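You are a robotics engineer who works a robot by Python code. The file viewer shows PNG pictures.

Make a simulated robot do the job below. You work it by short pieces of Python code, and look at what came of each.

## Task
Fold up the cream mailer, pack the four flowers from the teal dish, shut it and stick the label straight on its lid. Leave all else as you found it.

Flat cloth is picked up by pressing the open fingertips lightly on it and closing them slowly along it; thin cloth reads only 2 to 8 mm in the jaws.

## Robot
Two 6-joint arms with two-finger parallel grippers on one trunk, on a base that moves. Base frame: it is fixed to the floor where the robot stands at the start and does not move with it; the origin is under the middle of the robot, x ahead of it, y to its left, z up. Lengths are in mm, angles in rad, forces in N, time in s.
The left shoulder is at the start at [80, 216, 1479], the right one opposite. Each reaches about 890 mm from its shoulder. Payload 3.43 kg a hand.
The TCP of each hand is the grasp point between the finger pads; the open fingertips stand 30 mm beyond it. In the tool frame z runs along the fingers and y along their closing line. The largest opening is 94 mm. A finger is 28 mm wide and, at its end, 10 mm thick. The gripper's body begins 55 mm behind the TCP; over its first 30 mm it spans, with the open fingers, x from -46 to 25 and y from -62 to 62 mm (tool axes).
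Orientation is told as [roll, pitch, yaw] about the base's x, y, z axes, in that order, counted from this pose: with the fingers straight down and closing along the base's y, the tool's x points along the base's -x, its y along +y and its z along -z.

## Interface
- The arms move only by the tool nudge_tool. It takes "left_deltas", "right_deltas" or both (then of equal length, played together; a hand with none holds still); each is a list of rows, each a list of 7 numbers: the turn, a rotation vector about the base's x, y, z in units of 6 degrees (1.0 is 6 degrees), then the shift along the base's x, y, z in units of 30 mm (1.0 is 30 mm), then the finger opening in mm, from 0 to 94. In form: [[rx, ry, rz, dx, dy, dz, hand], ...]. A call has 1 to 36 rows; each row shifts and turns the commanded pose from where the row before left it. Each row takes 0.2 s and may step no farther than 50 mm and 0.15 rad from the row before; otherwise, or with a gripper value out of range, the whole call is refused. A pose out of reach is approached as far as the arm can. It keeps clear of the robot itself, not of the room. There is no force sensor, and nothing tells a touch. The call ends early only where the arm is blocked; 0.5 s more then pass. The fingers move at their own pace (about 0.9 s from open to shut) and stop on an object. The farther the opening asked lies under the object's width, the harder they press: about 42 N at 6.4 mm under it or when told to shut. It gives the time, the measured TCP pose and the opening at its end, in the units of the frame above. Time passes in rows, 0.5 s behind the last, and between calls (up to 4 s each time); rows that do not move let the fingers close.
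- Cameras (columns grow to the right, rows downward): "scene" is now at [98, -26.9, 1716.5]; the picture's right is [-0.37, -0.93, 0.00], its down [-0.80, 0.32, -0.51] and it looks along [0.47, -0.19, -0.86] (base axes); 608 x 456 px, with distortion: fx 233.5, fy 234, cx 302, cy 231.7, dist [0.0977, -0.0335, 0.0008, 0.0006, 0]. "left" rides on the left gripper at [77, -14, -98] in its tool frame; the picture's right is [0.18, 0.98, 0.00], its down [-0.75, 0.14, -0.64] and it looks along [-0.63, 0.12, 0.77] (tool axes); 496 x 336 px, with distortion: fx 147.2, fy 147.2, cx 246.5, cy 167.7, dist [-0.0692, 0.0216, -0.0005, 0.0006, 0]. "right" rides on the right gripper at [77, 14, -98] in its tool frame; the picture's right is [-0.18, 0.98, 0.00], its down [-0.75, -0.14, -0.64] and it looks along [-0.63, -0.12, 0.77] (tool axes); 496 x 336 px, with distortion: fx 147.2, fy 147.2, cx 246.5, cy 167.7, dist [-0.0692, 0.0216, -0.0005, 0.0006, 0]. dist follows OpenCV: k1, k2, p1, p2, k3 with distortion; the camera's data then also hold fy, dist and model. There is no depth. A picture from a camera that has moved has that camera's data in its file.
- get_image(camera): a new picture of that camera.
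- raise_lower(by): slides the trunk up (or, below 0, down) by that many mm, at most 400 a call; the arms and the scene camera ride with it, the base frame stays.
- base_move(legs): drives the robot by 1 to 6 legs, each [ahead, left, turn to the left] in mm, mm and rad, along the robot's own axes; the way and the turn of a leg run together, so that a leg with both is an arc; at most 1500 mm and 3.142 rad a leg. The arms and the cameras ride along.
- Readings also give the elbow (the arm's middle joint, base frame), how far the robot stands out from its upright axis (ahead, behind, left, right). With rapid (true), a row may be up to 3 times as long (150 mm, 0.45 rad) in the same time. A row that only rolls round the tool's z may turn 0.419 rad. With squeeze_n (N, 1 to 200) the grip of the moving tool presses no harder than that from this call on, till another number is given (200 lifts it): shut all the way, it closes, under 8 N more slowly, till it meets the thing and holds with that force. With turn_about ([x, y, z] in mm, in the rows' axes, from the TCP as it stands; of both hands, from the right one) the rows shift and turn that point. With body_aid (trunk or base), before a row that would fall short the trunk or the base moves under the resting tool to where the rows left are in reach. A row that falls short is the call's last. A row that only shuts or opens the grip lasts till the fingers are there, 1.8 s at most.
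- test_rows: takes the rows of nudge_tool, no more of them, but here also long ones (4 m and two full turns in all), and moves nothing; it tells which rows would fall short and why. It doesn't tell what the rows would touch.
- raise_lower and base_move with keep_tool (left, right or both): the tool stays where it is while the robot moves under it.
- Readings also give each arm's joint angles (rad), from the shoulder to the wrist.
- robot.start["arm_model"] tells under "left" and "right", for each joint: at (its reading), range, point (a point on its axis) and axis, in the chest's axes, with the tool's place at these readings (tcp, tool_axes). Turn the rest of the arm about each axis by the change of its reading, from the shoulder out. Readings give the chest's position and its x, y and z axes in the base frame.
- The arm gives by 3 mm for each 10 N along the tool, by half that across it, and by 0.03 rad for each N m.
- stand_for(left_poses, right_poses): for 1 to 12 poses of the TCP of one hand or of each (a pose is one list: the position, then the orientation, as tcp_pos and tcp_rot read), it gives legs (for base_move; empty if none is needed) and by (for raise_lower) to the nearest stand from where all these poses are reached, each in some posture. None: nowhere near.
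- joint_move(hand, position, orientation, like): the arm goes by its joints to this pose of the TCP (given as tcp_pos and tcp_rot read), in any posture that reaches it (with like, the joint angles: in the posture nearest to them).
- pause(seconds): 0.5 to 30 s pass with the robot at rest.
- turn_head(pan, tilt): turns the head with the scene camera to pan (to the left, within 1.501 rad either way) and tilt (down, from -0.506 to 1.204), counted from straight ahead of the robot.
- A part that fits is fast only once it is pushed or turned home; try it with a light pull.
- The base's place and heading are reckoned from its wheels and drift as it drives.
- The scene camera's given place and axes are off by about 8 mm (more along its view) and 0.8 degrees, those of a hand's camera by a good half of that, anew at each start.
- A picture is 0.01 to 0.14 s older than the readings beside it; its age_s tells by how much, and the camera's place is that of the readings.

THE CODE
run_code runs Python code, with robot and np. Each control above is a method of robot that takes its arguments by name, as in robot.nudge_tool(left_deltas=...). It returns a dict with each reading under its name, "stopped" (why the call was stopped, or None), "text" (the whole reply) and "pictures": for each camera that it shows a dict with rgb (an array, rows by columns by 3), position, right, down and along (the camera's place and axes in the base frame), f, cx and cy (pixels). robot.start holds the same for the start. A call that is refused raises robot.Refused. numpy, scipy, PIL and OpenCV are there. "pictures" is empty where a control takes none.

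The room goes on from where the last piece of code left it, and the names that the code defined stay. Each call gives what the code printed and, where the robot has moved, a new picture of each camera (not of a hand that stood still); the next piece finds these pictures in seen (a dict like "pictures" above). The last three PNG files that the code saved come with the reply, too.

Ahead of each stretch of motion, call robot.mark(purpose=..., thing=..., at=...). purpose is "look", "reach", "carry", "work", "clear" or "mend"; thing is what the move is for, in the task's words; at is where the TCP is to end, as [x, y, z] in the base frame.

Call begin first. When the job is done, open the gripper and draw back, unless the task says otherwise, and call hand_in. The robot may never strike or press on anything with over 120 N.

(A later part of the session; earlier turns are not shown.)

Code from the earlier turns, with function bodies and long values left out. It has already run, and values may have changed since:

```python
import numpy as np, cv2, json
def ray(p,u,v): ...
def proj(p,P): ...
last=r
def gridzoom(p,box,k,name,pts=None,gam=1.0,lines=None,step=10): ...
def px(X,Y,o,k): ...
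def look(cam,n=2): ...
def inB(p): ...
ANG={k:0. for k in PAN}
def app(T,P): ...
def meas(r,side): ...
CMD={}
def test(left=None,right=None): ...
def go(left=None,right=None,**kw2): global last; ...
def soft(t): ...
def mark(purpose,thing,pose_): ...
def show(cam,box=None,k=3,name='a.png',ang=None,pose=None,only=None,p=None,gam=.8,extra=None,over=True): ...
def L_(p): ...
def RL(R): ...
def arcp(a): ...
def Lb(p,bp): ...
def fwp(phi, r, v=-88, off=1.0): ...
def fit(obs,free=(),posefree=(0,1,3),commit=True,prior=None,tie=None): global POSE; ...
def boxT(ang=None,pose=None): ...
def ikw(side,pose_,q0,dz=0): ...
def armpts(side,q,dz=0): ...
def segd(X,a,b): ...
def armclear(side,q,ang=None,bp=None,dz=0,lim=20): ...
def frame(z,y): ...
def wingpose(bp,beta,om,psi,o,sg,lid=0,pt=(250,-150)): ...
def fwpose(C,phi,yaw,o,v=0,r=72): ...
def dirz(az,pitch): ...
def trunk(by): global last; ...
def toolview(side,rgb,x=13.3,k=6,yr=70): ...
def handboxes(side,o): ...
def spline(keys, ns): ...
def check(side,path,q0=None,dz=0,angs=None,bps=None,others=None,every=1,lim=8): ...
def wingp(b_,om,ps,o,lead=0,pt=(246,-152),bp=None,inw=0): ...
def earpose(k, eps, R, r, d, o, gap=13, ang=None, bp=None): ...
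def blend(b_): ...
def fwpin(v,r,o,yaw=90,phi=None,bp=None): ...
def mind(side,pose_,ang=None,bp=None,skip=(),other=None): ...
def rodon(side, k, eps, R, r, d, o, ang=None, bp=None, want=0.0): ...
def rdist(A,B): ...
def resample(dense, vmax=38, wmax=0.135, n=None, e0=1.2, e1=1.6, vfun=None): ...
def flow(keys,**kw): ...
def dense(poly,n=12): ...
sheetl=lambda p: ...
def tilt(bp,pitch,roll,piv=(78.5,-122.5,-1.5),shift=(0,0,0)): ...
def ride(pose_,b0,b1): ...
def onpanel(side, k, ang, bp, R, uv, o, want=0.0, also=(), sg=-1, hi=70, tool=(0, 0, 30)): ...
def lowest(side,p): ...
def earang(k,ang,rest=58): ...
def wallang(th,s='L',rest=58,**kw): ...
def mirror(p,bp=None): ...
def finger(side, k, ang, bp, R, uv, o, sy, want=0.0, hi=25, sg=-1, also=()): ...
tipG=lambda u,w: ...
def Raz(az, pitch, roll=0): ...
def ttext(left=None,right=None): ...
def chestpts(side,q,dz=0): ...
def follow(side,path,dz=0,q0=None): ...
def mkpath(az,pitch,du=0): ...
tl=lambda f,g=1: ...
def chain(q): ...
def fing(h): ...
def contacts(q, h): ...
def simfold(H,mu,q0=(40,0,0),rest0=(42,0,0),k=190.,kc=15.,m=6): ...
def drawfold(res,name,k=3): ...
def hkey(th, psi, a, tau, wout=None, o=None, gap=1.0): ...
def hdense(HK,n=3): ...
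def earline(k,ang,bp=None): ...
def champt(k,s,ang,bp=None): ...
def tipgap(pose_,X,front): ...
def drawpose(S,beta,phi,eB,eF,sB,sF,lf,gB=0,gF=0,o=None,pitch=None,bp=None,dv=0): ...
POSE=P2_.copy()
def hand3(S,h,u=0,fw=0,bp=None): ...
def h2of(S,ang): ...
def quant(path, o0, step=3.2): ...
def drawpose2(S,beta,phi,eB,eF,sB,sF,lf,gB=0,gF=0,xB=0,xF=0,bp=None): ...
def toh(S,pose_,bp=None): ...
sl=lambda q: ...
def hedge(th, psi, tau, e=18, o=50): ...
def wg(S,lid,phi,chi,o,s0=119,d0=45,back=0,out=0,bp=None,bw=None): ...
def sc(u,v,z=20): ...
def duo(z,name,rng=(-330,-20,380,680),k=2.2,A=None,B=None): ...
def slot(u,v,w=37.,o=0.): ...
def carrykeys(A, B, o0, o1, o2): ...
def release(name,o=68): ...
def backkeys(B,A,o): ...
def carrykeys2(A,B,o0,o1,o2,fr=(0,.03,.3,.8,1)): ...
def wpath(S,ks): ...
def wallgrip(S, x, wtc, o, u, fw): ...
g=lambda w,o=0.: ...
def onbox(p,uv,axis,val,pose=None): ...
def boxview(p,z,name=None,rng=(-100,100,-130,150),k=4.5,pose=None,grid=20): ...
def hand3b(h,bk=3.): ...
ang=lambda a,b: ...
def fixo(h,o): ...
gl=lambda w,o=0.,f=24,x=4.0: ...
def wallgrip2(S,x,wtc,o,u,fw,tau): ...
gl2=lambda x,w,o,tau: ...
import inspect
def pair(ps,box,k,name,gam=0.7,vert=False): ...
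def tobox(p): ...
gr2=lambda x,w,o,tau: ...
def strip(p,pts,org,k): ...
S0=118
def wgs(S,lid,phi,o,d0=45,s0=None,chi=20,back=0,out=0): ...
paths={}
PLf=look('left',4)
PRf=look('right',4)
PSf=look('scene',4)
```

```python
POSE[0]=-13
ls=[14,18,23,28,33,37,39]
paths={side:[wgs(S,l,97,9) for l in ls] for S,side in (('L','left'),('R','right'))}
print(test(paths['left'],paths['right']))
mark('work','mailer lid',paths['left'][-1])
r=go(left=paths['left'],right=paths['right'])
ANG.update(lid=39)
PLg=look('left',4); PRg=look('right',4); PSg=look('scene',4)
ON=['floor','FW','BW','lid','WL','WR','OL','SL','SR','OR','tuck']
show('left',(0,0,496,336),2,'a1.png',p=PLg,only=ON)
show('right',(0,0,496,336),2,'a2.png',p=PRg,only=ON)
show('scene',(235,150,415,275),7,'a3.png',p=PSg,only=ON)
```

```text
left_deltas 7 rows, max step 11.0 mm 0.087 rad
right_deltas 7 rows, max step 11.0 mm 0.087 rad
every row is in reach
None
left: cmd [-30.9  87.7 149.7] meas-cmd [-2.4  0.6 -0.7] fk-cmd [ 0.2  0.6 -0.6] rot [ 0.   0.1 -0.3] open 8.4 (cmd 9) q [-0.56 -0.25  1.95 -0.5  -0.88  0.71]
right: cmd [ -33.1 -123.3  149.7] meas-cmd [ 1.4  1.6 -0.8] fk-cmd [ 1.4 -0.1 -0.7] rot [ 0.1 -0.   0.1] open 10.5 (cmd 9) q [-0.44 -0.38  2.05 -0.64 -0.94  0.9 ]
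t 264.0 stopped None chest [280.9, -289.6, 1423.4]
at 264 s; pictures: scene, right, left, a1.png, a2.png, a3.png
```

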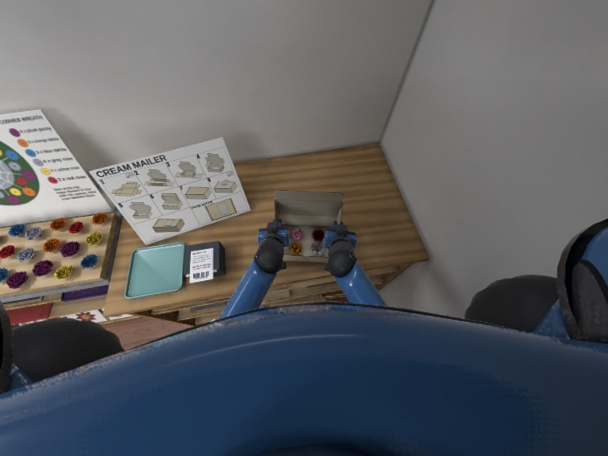

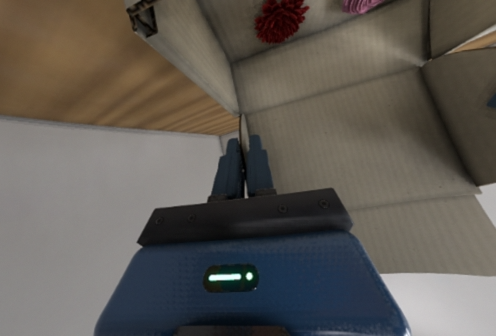

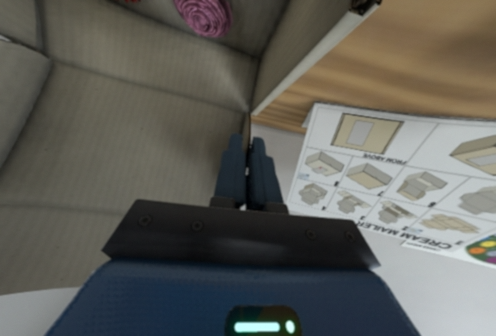

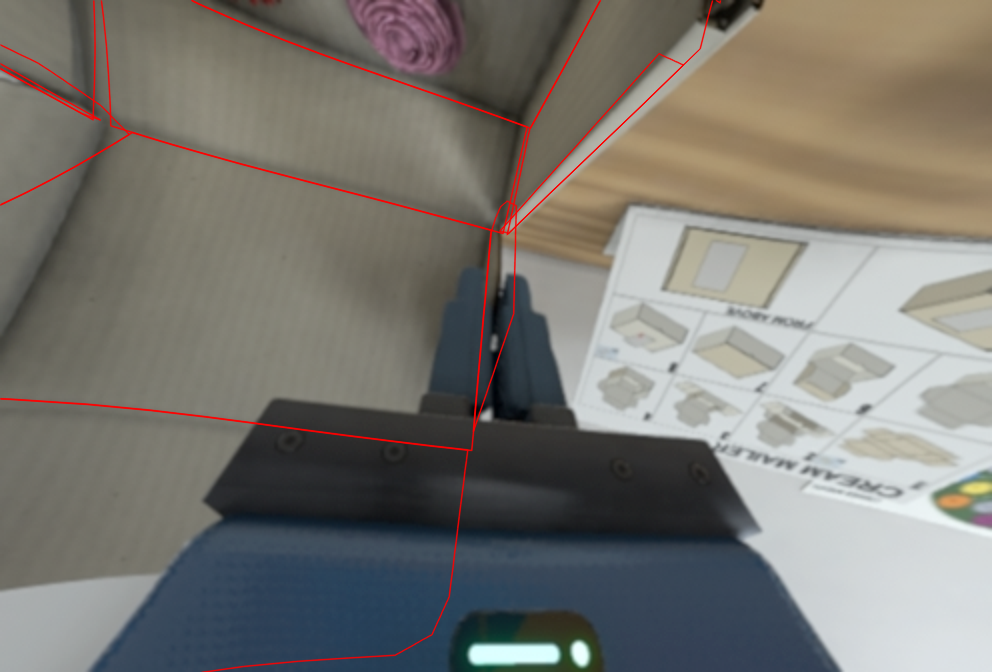

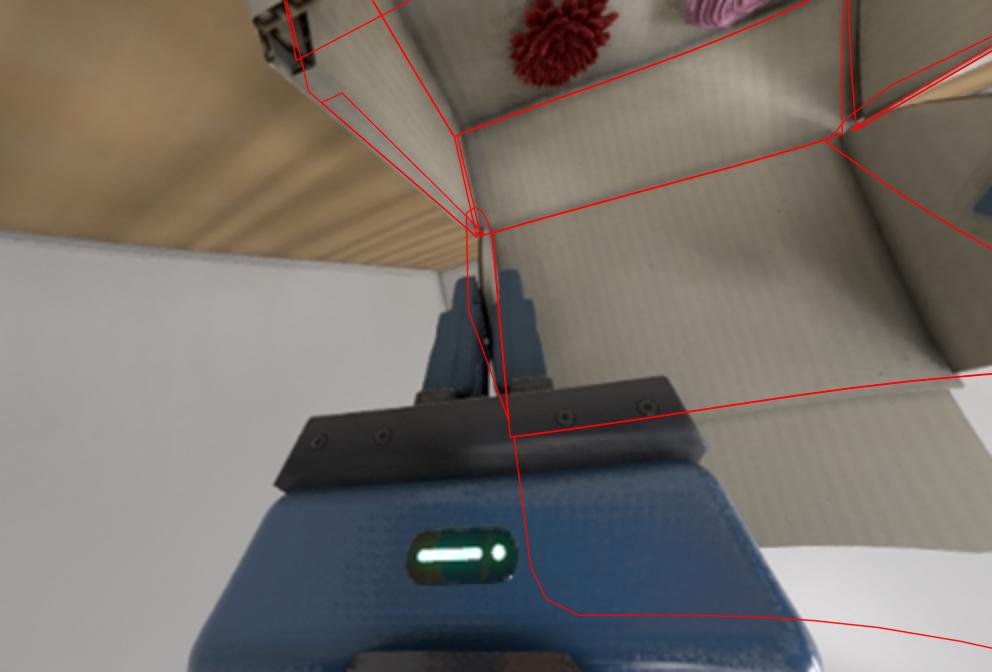

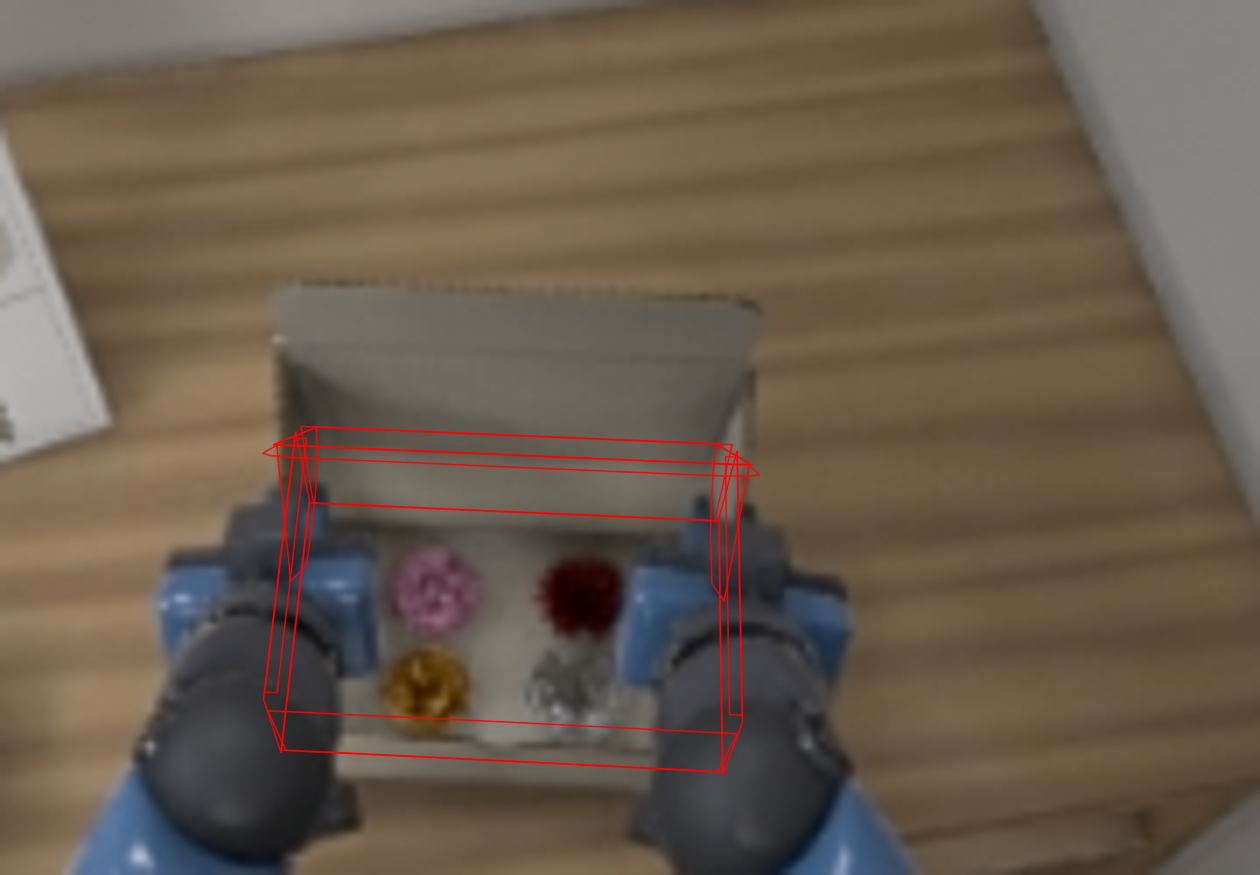

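```python
gridzoom(PRg,(400,10,496,130),9,'a1.png',step=50,gam=0.7)
gridzoom(PLg,(0,0,96,120),9,'a2.png',step=50,gam=0.7)
pair([PLg,PRg],(210,85,290,215),8,'a3.png',0.6)
```

```text
at 264 s; pictures: a1.png, a2.png, a3.png
```

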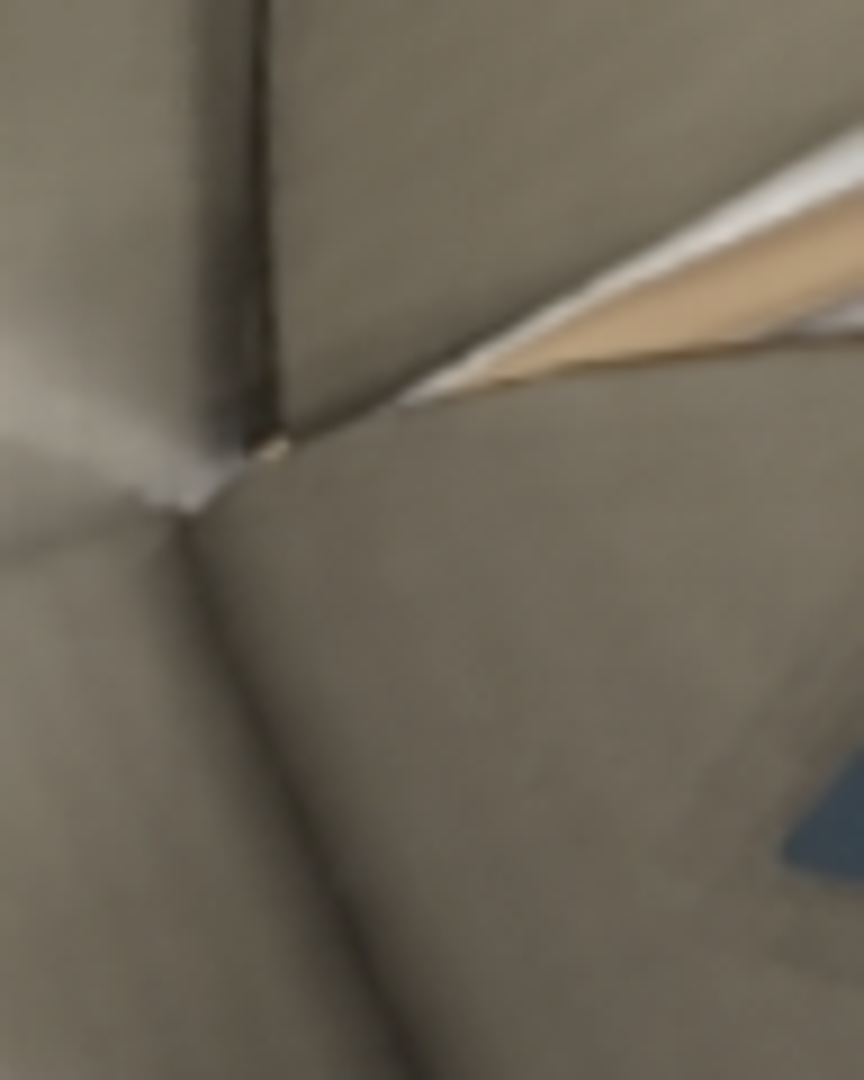

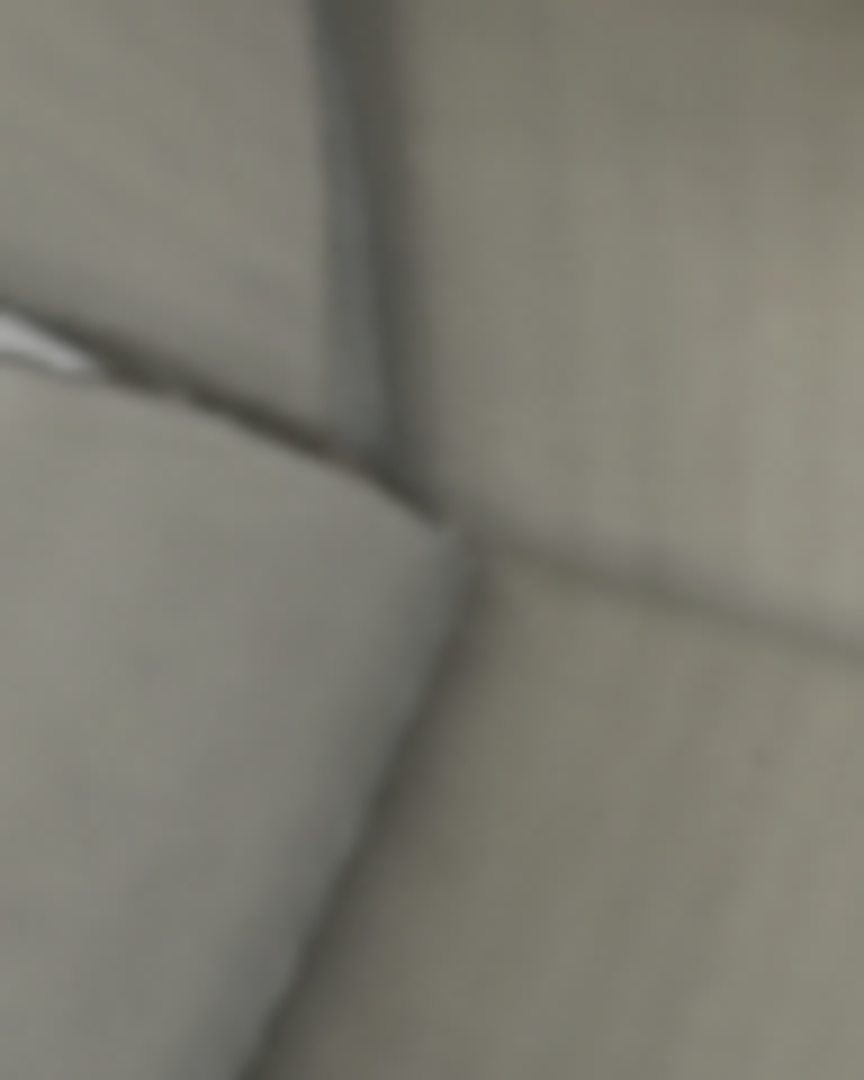

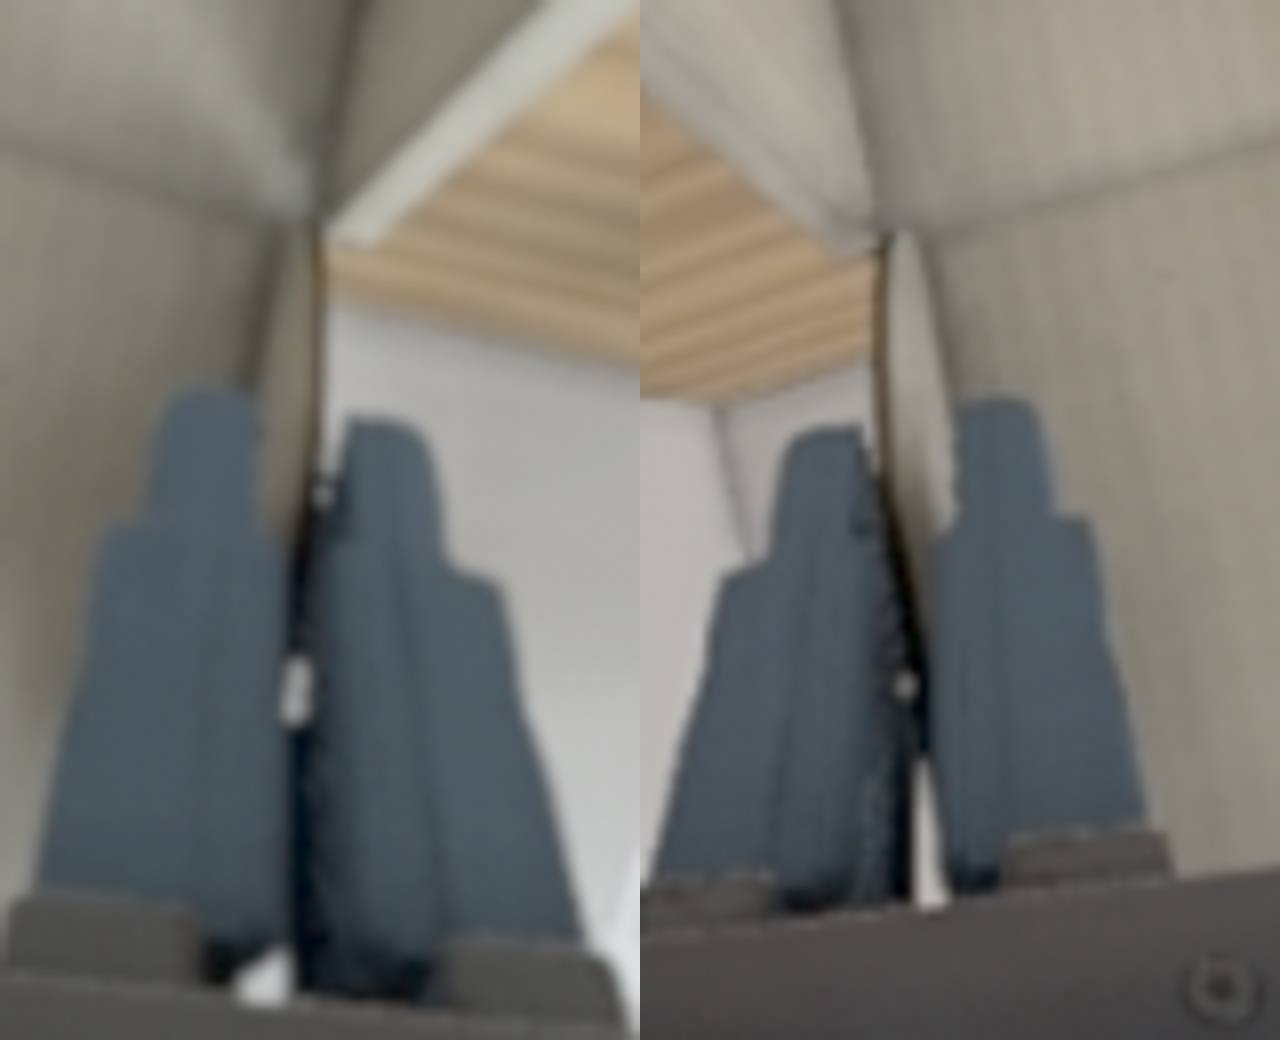

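```python
from scipy.optimize import least_squares
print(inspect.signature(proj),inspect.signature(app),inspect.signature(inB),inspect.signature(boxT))
def fit2(obs,free=(),posefree=(0,1,3),commit=True,tie={}):
    # obs: (picture, panel, flat xy or [xy1,xy2] line, pixel)
    def un(x):
        ps=POSE.copy(); ps[list(posefree)]=x[:len(posefree)]
        a=dict(zip(free,x[len(posefree):]))
        for k1,k2 in tie.items(): a[k1]=a[k2]
        return ps,a
    def rs(x):
        ps,a=un(x); T=boxT(a,ps); out=[]
        for p,n,xy,uv in obs:
            q=inB(p)
            if np.ndim(xy)==1:
                out+=list(np.ravel(proj(q,app(T[n],np.array([[xy[0],xy[1],0.]]))))-np.array(uv))
            else:
                A_,B_=app(T[n],np.array([[*xy[0],0.],[*xy[1],0.]])); d=np.ravel(ray(q,uv)); d=d/np.linalg.norm(d)
                nn=np.cross(A_-q['position'],B_-q['position']); nn/=np.linalg.norm(nn); out.append(nn@d*q['f'])
        return np.array(out)
    x0=np.r_[POSE[list(posefree)],[ANG[k] for k in free]]
    f=least_squares(rs,x0); ps,a=un(f.x)
    print(np.round(ps,1),{k:round(float(v),1) for k,v in a.items()},np.round(f.fun,1))
    if commit: POSE[:]=ps; ANG.update({k:float(v) for k,v in a.items()})
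    return ps,a
s7=lambda X,Y:px(X,Y,(235,150),7); h2=lambda X,Y:px(X,Y,(0,0),2)
obs=[(PSg,'tuck',[(381,90),(381,-90)],s7(500,290)),(PSg,'lid',(310,111),s7(279,340)),(PSg,'lid',(310,-111),s7(755,358)),
 (PSg,'FW',[(-155.5,100),(-155.5,-100)],s7(420,738)),(PSg,'FW',[(-78.5,100),(-78.5,-100)],s7(420,778)),
 (PRg,'lid',(156.5,111),px(185,520,(400,10),9)),(PLg,'lid',(156.5,-111),px(470,535,(0,0),9)),
 (PRg,'lid',(310,111),h2(962,385)),(PRg,'WL',(301,111),h2(955,370)),
 (PRg,'tuck',[(381,90),(381,-90)],h2(850,547)),(PLg,'tuck',[(381,90),(381,-90)],h2(60,581)),
 (PRg,'lid',[(310,90),(310,-90)],h2(800,408)),(PLg,'lid',[(310,90),(310,-90)],h2(100,408)),
 (PRg,'IR',(72.6,-283.5),h2(466,130)),(PLg,'IL',(72.6,283.5),h2(520,118)),
 (PRg,'SR',(-76,-208),h2(315,68)),(PRg,'OR',(-80,-201.5),h2(268,62)),(PLg,'OL',(-80,201.5),h2(762,8))]
ANG['lid']=22
fit2(obs,('lid','BW'))
show('left',(0,0,496,336),2,'a1.png',p=PLg,only=ON)
show('right',(0,0,496,336),2,'a2.png',p=PRg,only=ON)
show('scene',(235,150,415,275),7,'a3.png',p=PSg,only=ON)
def inpanel(k,P):
    T=boxT()[k]
    if isinstance(T,tuple) or isinstance(T,list): R_,t_=T; return (np.array(P)-t_)@R_
    return (np.linalg.inv(T)@np.r_[P,1])[:3]
for S,side in (('L','left'),('R','right')):
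    m=meas(last,side)
    for x,z in ((-14,30),(14,30),(-14,0),(-14,-20)):
        q=inpanel('W'+S,m[0]+m[1]@np.array([x,0,z])); print(S,x,z,'s %.1f d %.1f n %.1f'%(q[0]-156.5,abs(q[1])-111,q[2]))
```

```text
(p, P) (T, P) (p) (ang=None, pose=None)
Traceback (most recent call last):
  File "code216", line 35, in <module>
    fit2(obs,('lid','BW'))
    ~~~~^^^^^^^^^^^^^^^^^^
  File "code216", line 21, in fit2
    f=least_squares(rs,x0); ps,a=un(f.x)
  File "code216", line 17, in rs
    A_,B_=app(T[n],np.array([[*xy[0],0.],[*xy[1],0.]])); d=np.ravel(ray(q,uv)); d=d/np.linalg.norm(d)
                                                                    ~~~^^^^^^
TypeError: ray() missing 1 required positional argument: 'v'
at 264 s; pictures: none, as the robot has not moved
```

```python
def fit2(obs,free=(),posefree=(0,1,3),commit=True,tie={}):
    def un(x):
        ps=POSE.copy(); ps[list(posefree)]=x[:len(posefree)]
        a=dict(zip(free,x[len(posefree):]))
        for k1,k2 in tie.items(): a[k1]=a[k2]
        return ps,a
    def rs(x):
        ps,a=un(x); T=boxT(a,ps); out=[]
        for p,n,xy,uv in obs:
            q=inB(p)
            if np.ndim(xy)==1:
                out+=list(np.ravel(proj(q,app(T[n],np.array([[xy[0],xy[1],0.]]))))-np.array(uv))
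            else:
                A_,B_=app(T[n],np.array([[*xy[0],0.],[*xy[1],0.]])); d=np.ravel(ray(q,*uv))[-3:]; d=d/np.linalg.norm(d)
                nn=np.cross(A_-q['position'],B_-q['position']); nn/=np.linalg.norm(nn); out.append(nn@d*q['f'])
        return np.array(out)
    x0=np.r_[POSE[list(posefree)],[ANG[k] for k in free]]
    f=least_squares(rs,x0); ps,a=un(f.x)
    print(np.round(ps,1),{k:round(float(v),1) for k,v in a.items()},np.round(f.fun,1))
    if commit: POSE[:]=ps; ANG.update({k:float(v) for k,v in a.items()})
    return ps,a
fit2(obs,('lid','BW'))
show('left',(0,0,496,336),2,'a1.png',p=PLg,only=ON)
show('right',(0,0,496,336),2,'a2.png',p=PRg,only=ON)
show('scene',(235,150,415,275),7,'a3.png',p=PSg,only=ON)
def inpanel(k,P):
    T=boxT()[k]
    if isinstance(T,tuple) or isinstance(T,list): R_,t_=T; return (np.array(P)-t_)@R_
    return (np.linalg.inv(T)@np.r_[P,1])[:3]
def wingpos():
  for S,side in (('L','left'),('R','right')):
    m=meas(last,side)
    for x,z in ((-14,30),(14,30),(-14,0),(-14,-20)):
        q=inpanel('W'+S,m[0]+m[1]@np.array([x,0,z])); print(S,x,z,'s %.1f d %.1f n %.1f'%(q[0]-156.5,abs(q[1])-111,q[2]))
wingpos()
```

```text
[-22.1 -17.3   0.   -0.7   0.    0. ] {'lid': 16.1, 'BW': 86.8} [ 0.3 -0.4 -0.   0.2  0.3  0.6  0.9  0.5 -3.5  1.9 -0.3  0.9  0.6 -0.6
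 -0.9 -1.  -0.4 -1.3  1.1 -3.9 -2.5  1.8 -1.  -0.1 -3.3  3.4 -2.2 -5.
 -3.4]
L -14 30 s 77.3 d 47.1 n -0.6
L 14 30 s 58.8 d 68.1 n 1.1
L -14 0 s 99.8 d 66.9 n -0.8
L -14 -20 s 114.8 d 80.2 n -0.9
R -14 30 s 76.4 d 43.0 n 0.9
R 14 30 s 57.8 d 63.9 n 2.6
R -14 0 s 98.8 d 62.9 n 0.6
R -14 -20 s 113.8 d 76.2 n 0.4
at 264 s; pictures: a1.png, a2.png, a3.png
```

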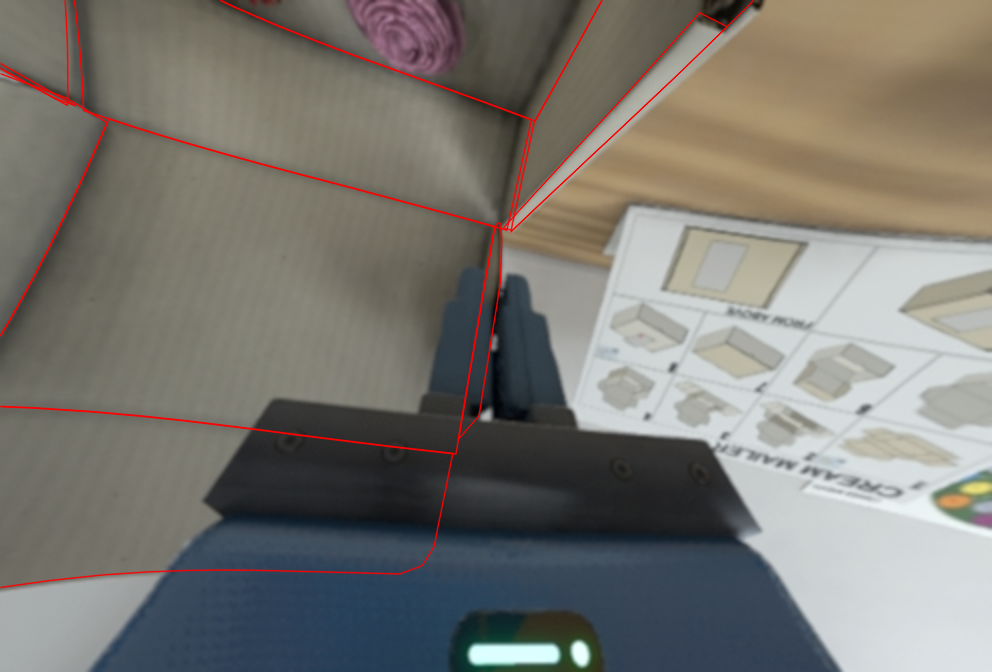

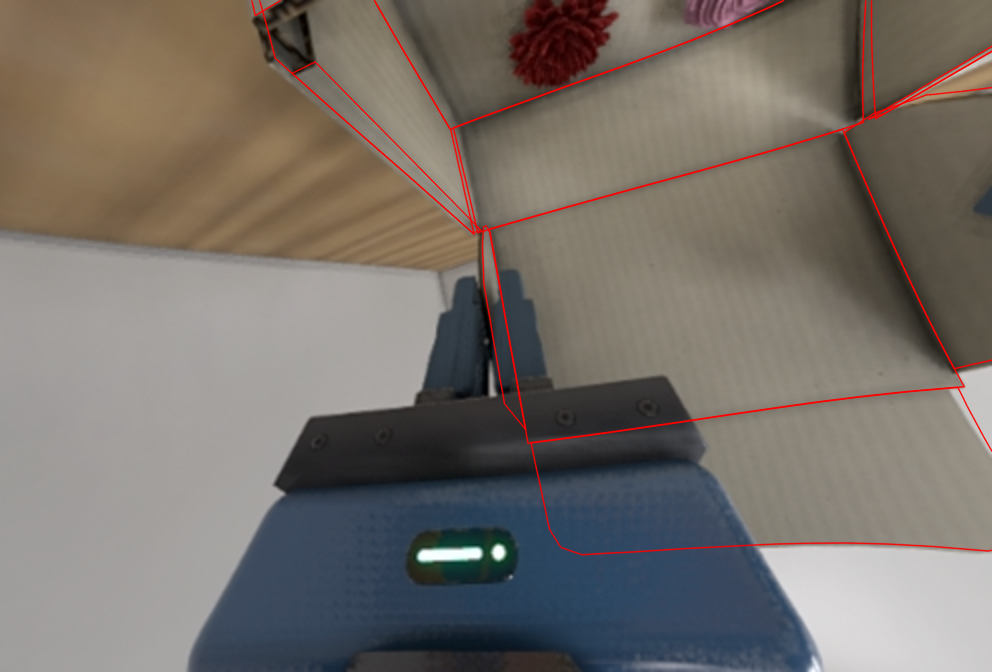

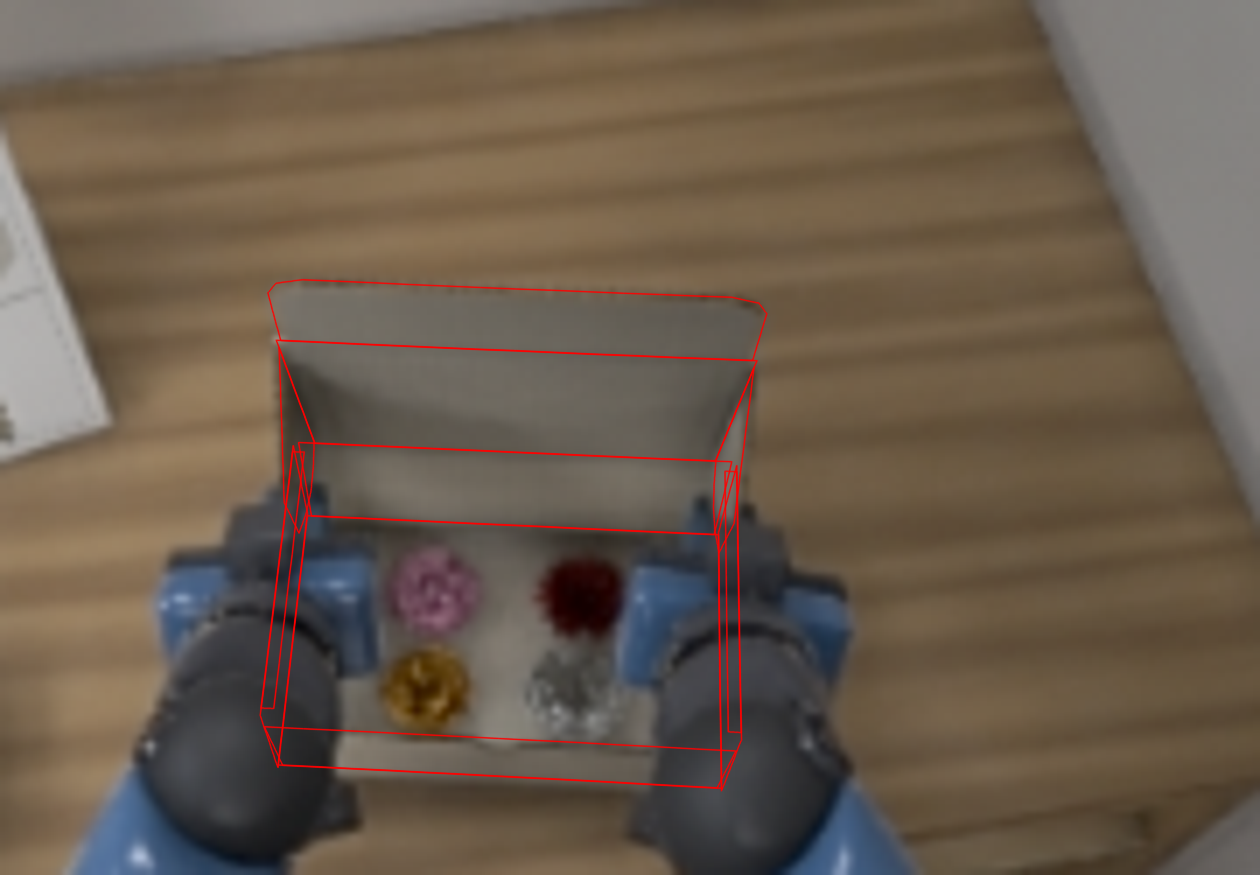

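```python
from scipy.spatial.transform import Rotation as Rot
def wgt(S,lid,phi,o,s0,d0,chi=20,toe=0,gap=None):
    P=wg(S,lid,phi,chi,o,s0,d0); sg=1 if S=='L' else -1; R=P[1]
    C=P[0]+R@np.array([0,sg*1.0,30])
    for s_ in (1,-1):
        R2=R@Rot.from_euler('x',s_*toe,degrees=True).as_matrix()
        if R2[:,2]@(sg*R[:,1])<=1e-9: break
    h=(o if gap is None else gap)/2
    return [C-R2@np.array([0,sg*h,30]),R2,o]
POSE[0]=-20.5
paths={}
for S,side in (('L','left'),('R','right')):
    K1=wgt(S,8,93,18,116,47,22,6)
    A=CMD[side]
    P=flow([A,K1],vmax=14,wmax=0.1,n=6)
    for i,p in enumerate(P): p[2]=9 if i<2 else (13.5 if i<3 else 18)
    paths[side]=P
    for p in P:
        sg=1 if S=='L' else -1
        print(S,np.round(tobox(p[0]+p[1]@np.array([0,sg*p[2]/2,30])),1),np.round(p[1][:,2],2),p[2])
    A=CMD[side]; print('now',np.round(tobox(A[0]+A[1]@np.array([0,sg*A[2]/2,30])),1))
print(test(paths['left'],paths['right']))
```

```text
Traceback (most recent call last):
  File "code218", line 16, in <module>
    for i,p in enumerate(P): p[2]=9 if i<2 else (13.5 if i<3 else 18)
                             ~^^^
TypeError: 'tuple' object does not support item assignment
at 264 s; pictures: none, as the robot has not moved
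```

```python
def tipkey(S,P,gap):
    sg=1 if S=='L' else -1
    return (P[0]+P[1]@np.array([0,sg*gap/2,30]),P[1],P[2])
def fromtip(S,K,gap,o):
    sg=1 if S=='L' else -1
    return (K[0]-K[1]@np.array([0,sg*gap/2,30]),K[1],o)
paths={}
for S,side,g0 in (('L','left',8.4),('R','right',10.5)):
    K1=wgt(S,8,93,18,116,47,22,6)
    A=CMD[side]
    P=flow([tipkey(S,A,g0),tipkey(S,K1,18)],vmax=14,wmax=0.1,n=6)
    os_=[9,13.5,18,18,18,18]; gs=[g0,12,16,18,18,18]
    P=[fromtip(S,p,g_,o_) for p,g_,o_ in zip(P,gs,os_)]
    paths[side]=P
    for p,g_ in zip(P,gs):
        print(S,np.round(tobox(tipkey(S,p,g_)[0]),1),np.round(p[1][:,2],2),p[2])
    print('now',np.round(tobox(tipkey(S,A,g0)[0]),1))
print(test(paths['left'],paths['right']))
```

```text
L [ 14.6 110.4 134.7] [ 0.79  0.02 -0.62] 9
L [ 20.6 110.3 141.3] [ 0.72 -0.01 -0.69] 13.5
L [ 26.6 110.2 148. ] [ 0.64 -0.04 -0.76] 18
L [ 32.6 110.2 154.7] [ 0.56 -0.06 -0.83] 18
L [ 37.9 110.1 160.7] [ 0.48 -0.08 -0.87] 18
L [ 39.8 110.1 162.8] [ 0.45 -0.09 -0.89] 18
now [ 12.1 110.4 132. ]
R [  15.1 -112.3  134.7] [ 0.79 -0.04 -0.62] 9
R [  20.9 -111.8  141.3] [ 0.72 -0.01 -0.69] 13.5
R [  26.8 -111.3  148. ] [ 0.65  0.02 -0.76] 18
R [  32.7 -110.8  154.7] [ 0.56  0.05 -0.83] 18
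R [  38.  -110.3  160.7] [ 0.48  0.07 -0.87] 18
R [  39.8 -110.1  162.8] [ 0.45  0.08 -0.89] 18
now [  12.6 -112.5  131.9]
left_deltas 6 rows, max step 12.3 mm 0.108 rad
right_deltas 6 rows, max step 12.3 mm 0.108 rad
every row is in reach
None
at 264 s; pictures: scene
```

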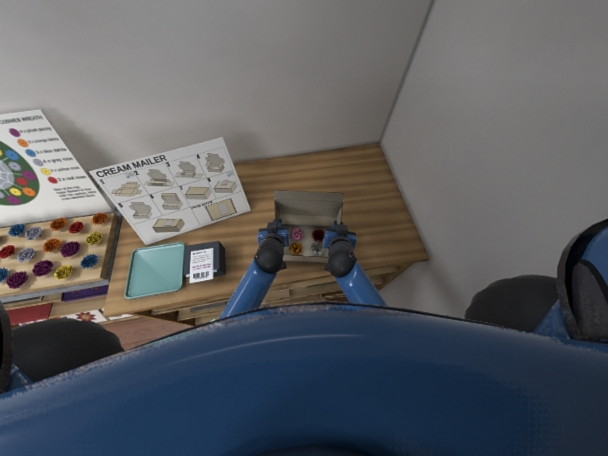

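```python
paths={}
for S,side,g0 in (('L','left',8.4),('R','right',10.5)):
    K1=wgt(S,9,93,18,106,52,26,6); K2=wgt(S,8,93,18,102,42,20,6)
    A=CMD[side]
    P=flow([tipkey(S,A,g0),tipkey(S,K1,18),tipkey(S,K2,18)],vmax=14,wmax=0.1,n=7)
    os_=[13.5,18,18,18,18,18,18]; gs=[g0,12,16,18,18,18,18]
    P=[fromtip(S,p,g_,o_) for p,g_,o_ in zip(P,gs,os_)]
    paths[side]=P
    print([np.round(tobox(tipkey(S,p,g_)[0])).tolist() for p,g_ in zip(P,gs)])
print(test(paths['left'],paths['right']))
mark('mend','lid wings',paths['left'][-1])
r=go(left=paths['left'],right=paths['right'])
ANG.update(lid=8,WL=93,WR=93)
PLh=look('left',4); PRh=look('right',4); PSh=look('scene',4)
show('left',(0,0,496,336),2,'a1.png',p=PLh,only=ON)
show('right',(0,0,496,336),2,'a2.png',p=PRh,only=ON)
show('scene',(235,150,415,275),7,'a3.png',p=PSh,only=ON)
```

```text
[[14.0, 110.0, 135.0], [20.0, 110.0, 142.0], [25.0, 110.0, 147.0], [31.0, 110.0, 151.0], [37.0, 110.0, 153.0], [43.0, 110.0, 150.0], [45.0, 110.0, 149.0]]
[[15.0, -112.0, 135.0], [20.0, -111.0, 141.0], [25.0, -111.0, 147.0], [31.0, -110.0, 151.0], [37.0, -110.0, 153.0], [43.0, -110.0, 150.0], [45.0, -110.0, 149.0]]
left_deltas 7 rows, max step 11.2 mm 0.096 rad
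right_deltas 7 rows, max step 11.0 mm 0.095 rad
every row is in reach
None
left: cmd [ 13.3  86.2 176.7] meas-cmd [-1.8  1.2 -0.3] fk-cmd [-1.3  0.5 -1.1] rot [-0.3  0.   0.2] open 18.6 (cmd 18) q [-0.37  0.09  1.9  -0.   -1.54  0.25]
right: cmd [  10.6 -121.7  176.7] meas-cmd [ 2.8 -1.  -0.4] fk-cmd [3.  0.  0.2] rot [-0.1  0.1  0.2] open 18.4 (cmd 18) q [-0.17 -0.04  2.06 -0.05 -1.57  0.33]
t 265.9 stopped None chest [280.9, -289.6, 1423.4]
at 266 s; pictures: scene, right, left, a1.png, a2.png, a3.png
```

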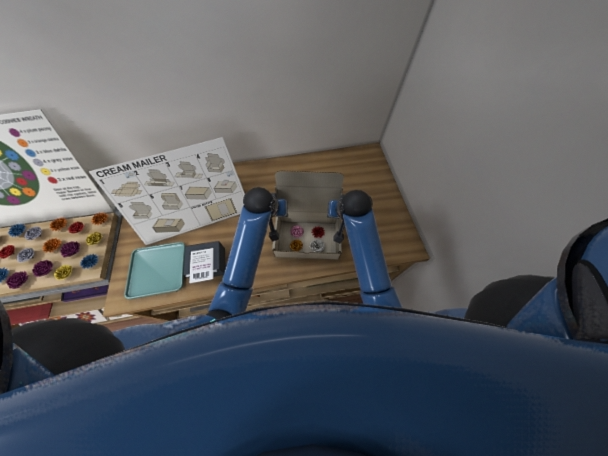

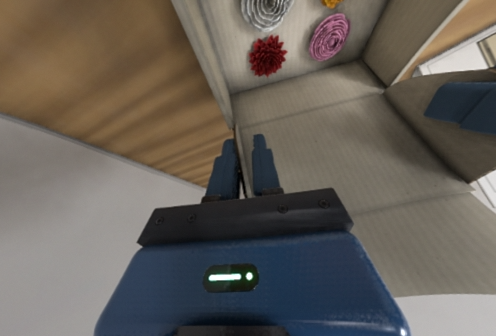

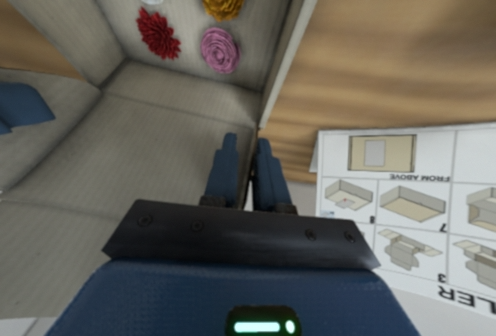

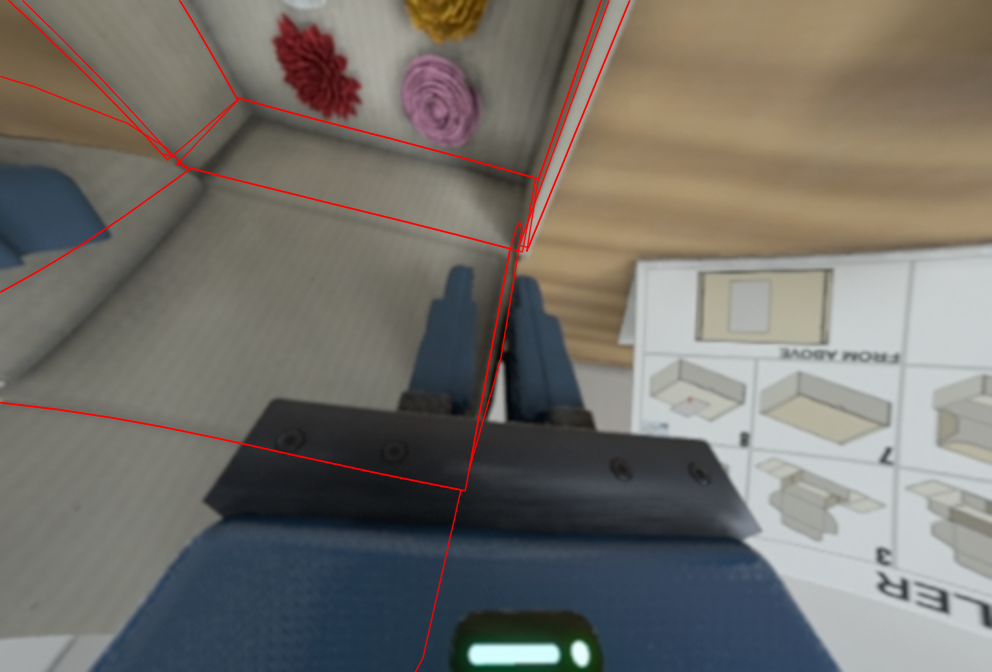

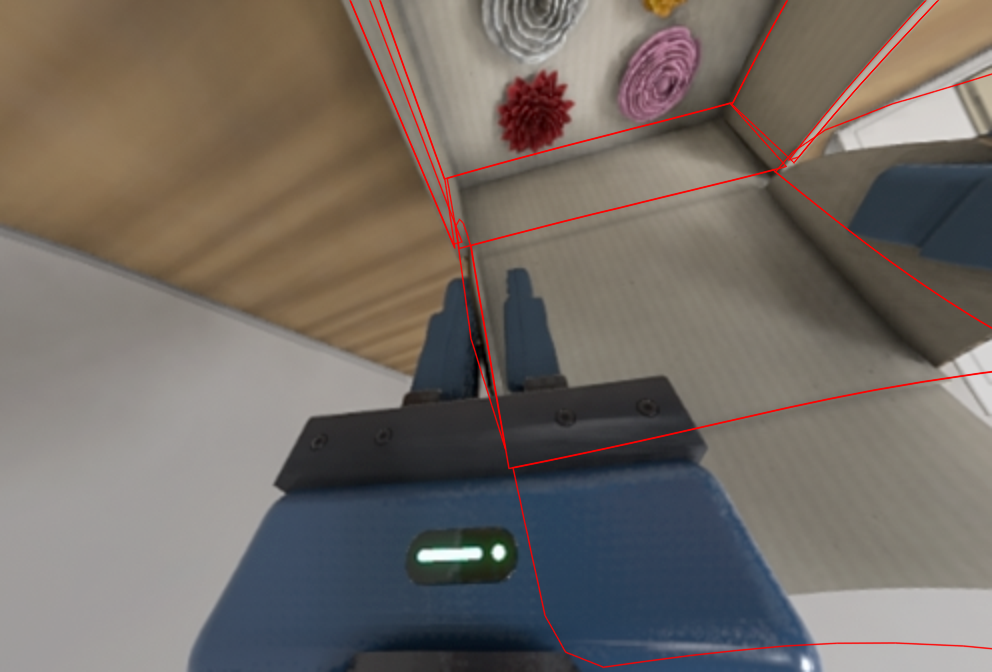

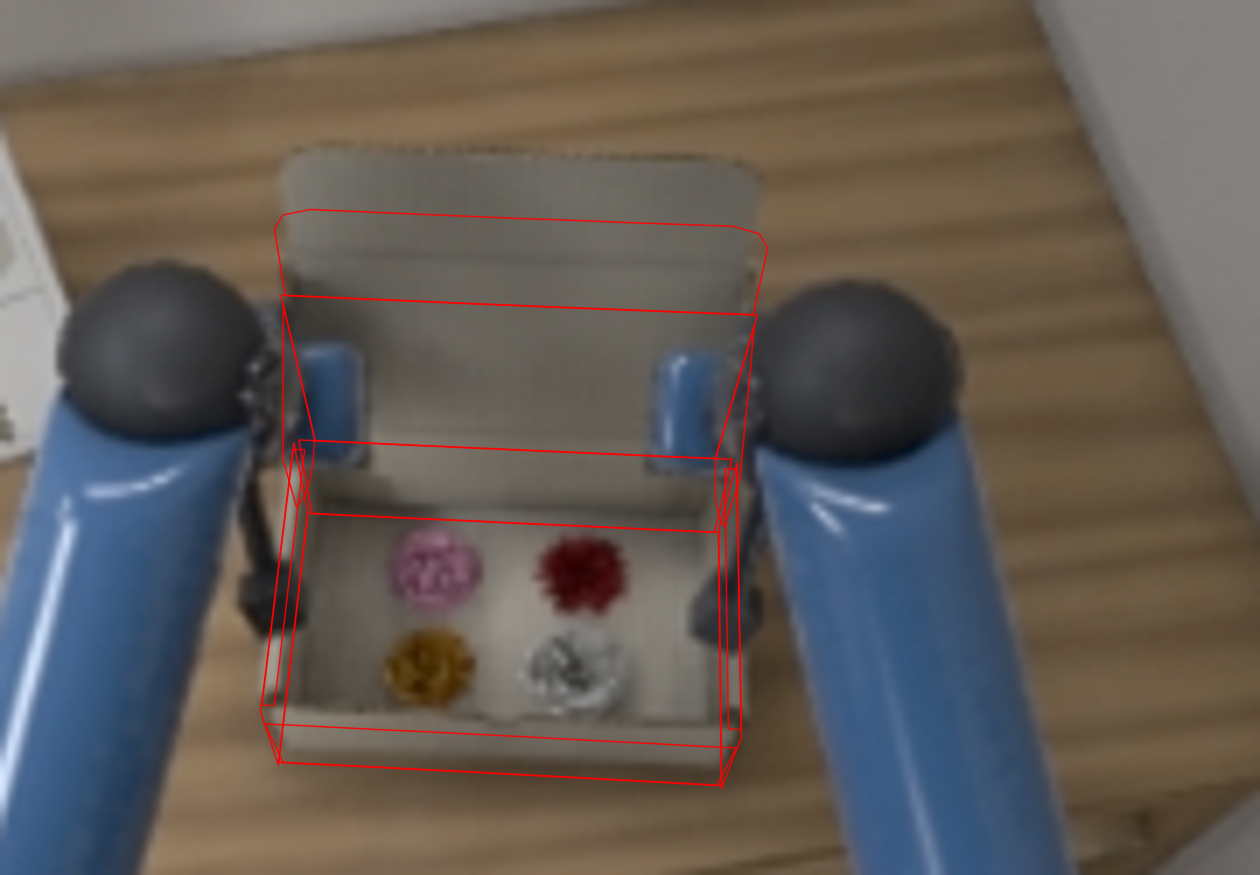

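```python
ANG['lid']=3; POSE[0]=-10
obs=[(PSh,'tuck',[(381,90),(381,-90)],s7(500,153)),(PSh,'lid',[(310,111),(310,-111)],s7(500,262)),
 (PSh,'FW',[(-155.5,100),(-155.5,-100)],s7(420,713)),(PSh,'FW',[(-78.5,100),(-78.5,-100)],s7(420,752)),
 (PSh,'FW',(-155.5,120),s7(265,706)),(PSh,'FW',(-155.5,-120),s7(744,728)),
 (PRh,'lid',(156.5,111),h2(768,188)),(PLh,'lid',(156.5,-111),h2(205,182)),
 (PRh,'WL',(301,111),h2(942,366)),(PLh,'WR',(301,-111),h2(8,380)),
 (PRh,'tuck',[(381,90),(381,-90)],h2(900,589)),(PLh,'tuck',[(381,90),(381,-90)],h2(50,636)),
 (PRh,'lid',[(310,90),(310,-90)],h2(800,410)),(PLh,'lid',[(310,90),(310,-90)],h2(100,416)),
 (PRh,'IR',(72.6,-283.5),h2(462,188)),(PLh,'IL',(72.6,283.5),h2(530,186)),(PRh,'IL',(72.6,283.5),h2(724,115)),(PLh,'IR',(72.6,-283.5),h2(255,117))]
fit2(obs,('lid','BW'),commit=False)
fit2(obs,('lid','BW'),(0,1,2,3,4,5),commit=False)
fit2(obs,('lid',),commit=True)
show('left',(0,0,496,336),2,'a1.png',p=PLh,only=ON)
show('right',(0,0,496,336),2,'a2.png',p=PRh,only=ON)
show('scene',(235,150,415,275),7,'a3.png',p=PSh,only=ON)
wingpos()
```

```text
[ -6.9 -14.8   0.   -0.4   0.    0. ] {'lid': 0.8, 'BW': 88.5} [-0.3  0.5  0.9  0.8 -0.3 -0.9 -1.9 -1.  -0.3 -3.2  1.5  1.4 -0.7 -2.2
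 -0.1 -0.2 -0.4  0.7 -0.8 -0.4 -1.3 -1.  -0.8  0.3 -0.5  0.3 -0.6 -0.8]
[ -6.8 -15.3  -1.2   0.   -1.6   0.5] {'lid': 0.3, 'BW': 87.1} [ 0.2  0.8 -0.   0.5  0.2  0.1 -1.6 -0.2  0.6 -2.8  1.4  1.8 -0.7 -0.
 -0.4 -0.1  0.3  0.9  0.2 -0.1 -1.2 -0.6 -0.8  0.6  0.4  0.4 -0.2 -0.2]
[ -7.9 -14.8   0.   -0.4   0.    0. ] {'lid': 3.1} [-0.5  0.5  0.7  0.6 -0.3 -0.6 -1.9 -0.8 -0.9 -2.4  2.3  2.3 -0.8 -2.2
  0.  -0.3 -0.2  0.9 -0.8 -0.4 -1.5 -1.4 -0.7 -0.2 -0.2 -0.3 -0.9 -1.4]
L -14 30 s 77.3 d 39.5 n 8.7
L 14 30 s 65.6 d 64.9 n 8.7
L -14 0 s 104.4 d 52.0 n 5.3
L -14 -20 s 122.4 d 60.3 n 2.9
R -14 30 s 77.2 d 35.9 n 3.1
R 14 30 s 65.5 d 61.3 n 3.2
R -14 0 s 104.3 d 48.4 n -0.1
R -14 -20 s 122.3 d 56.8 n -2.2
at 266 s; pictures: a1.png, a2.png, a3.png
```

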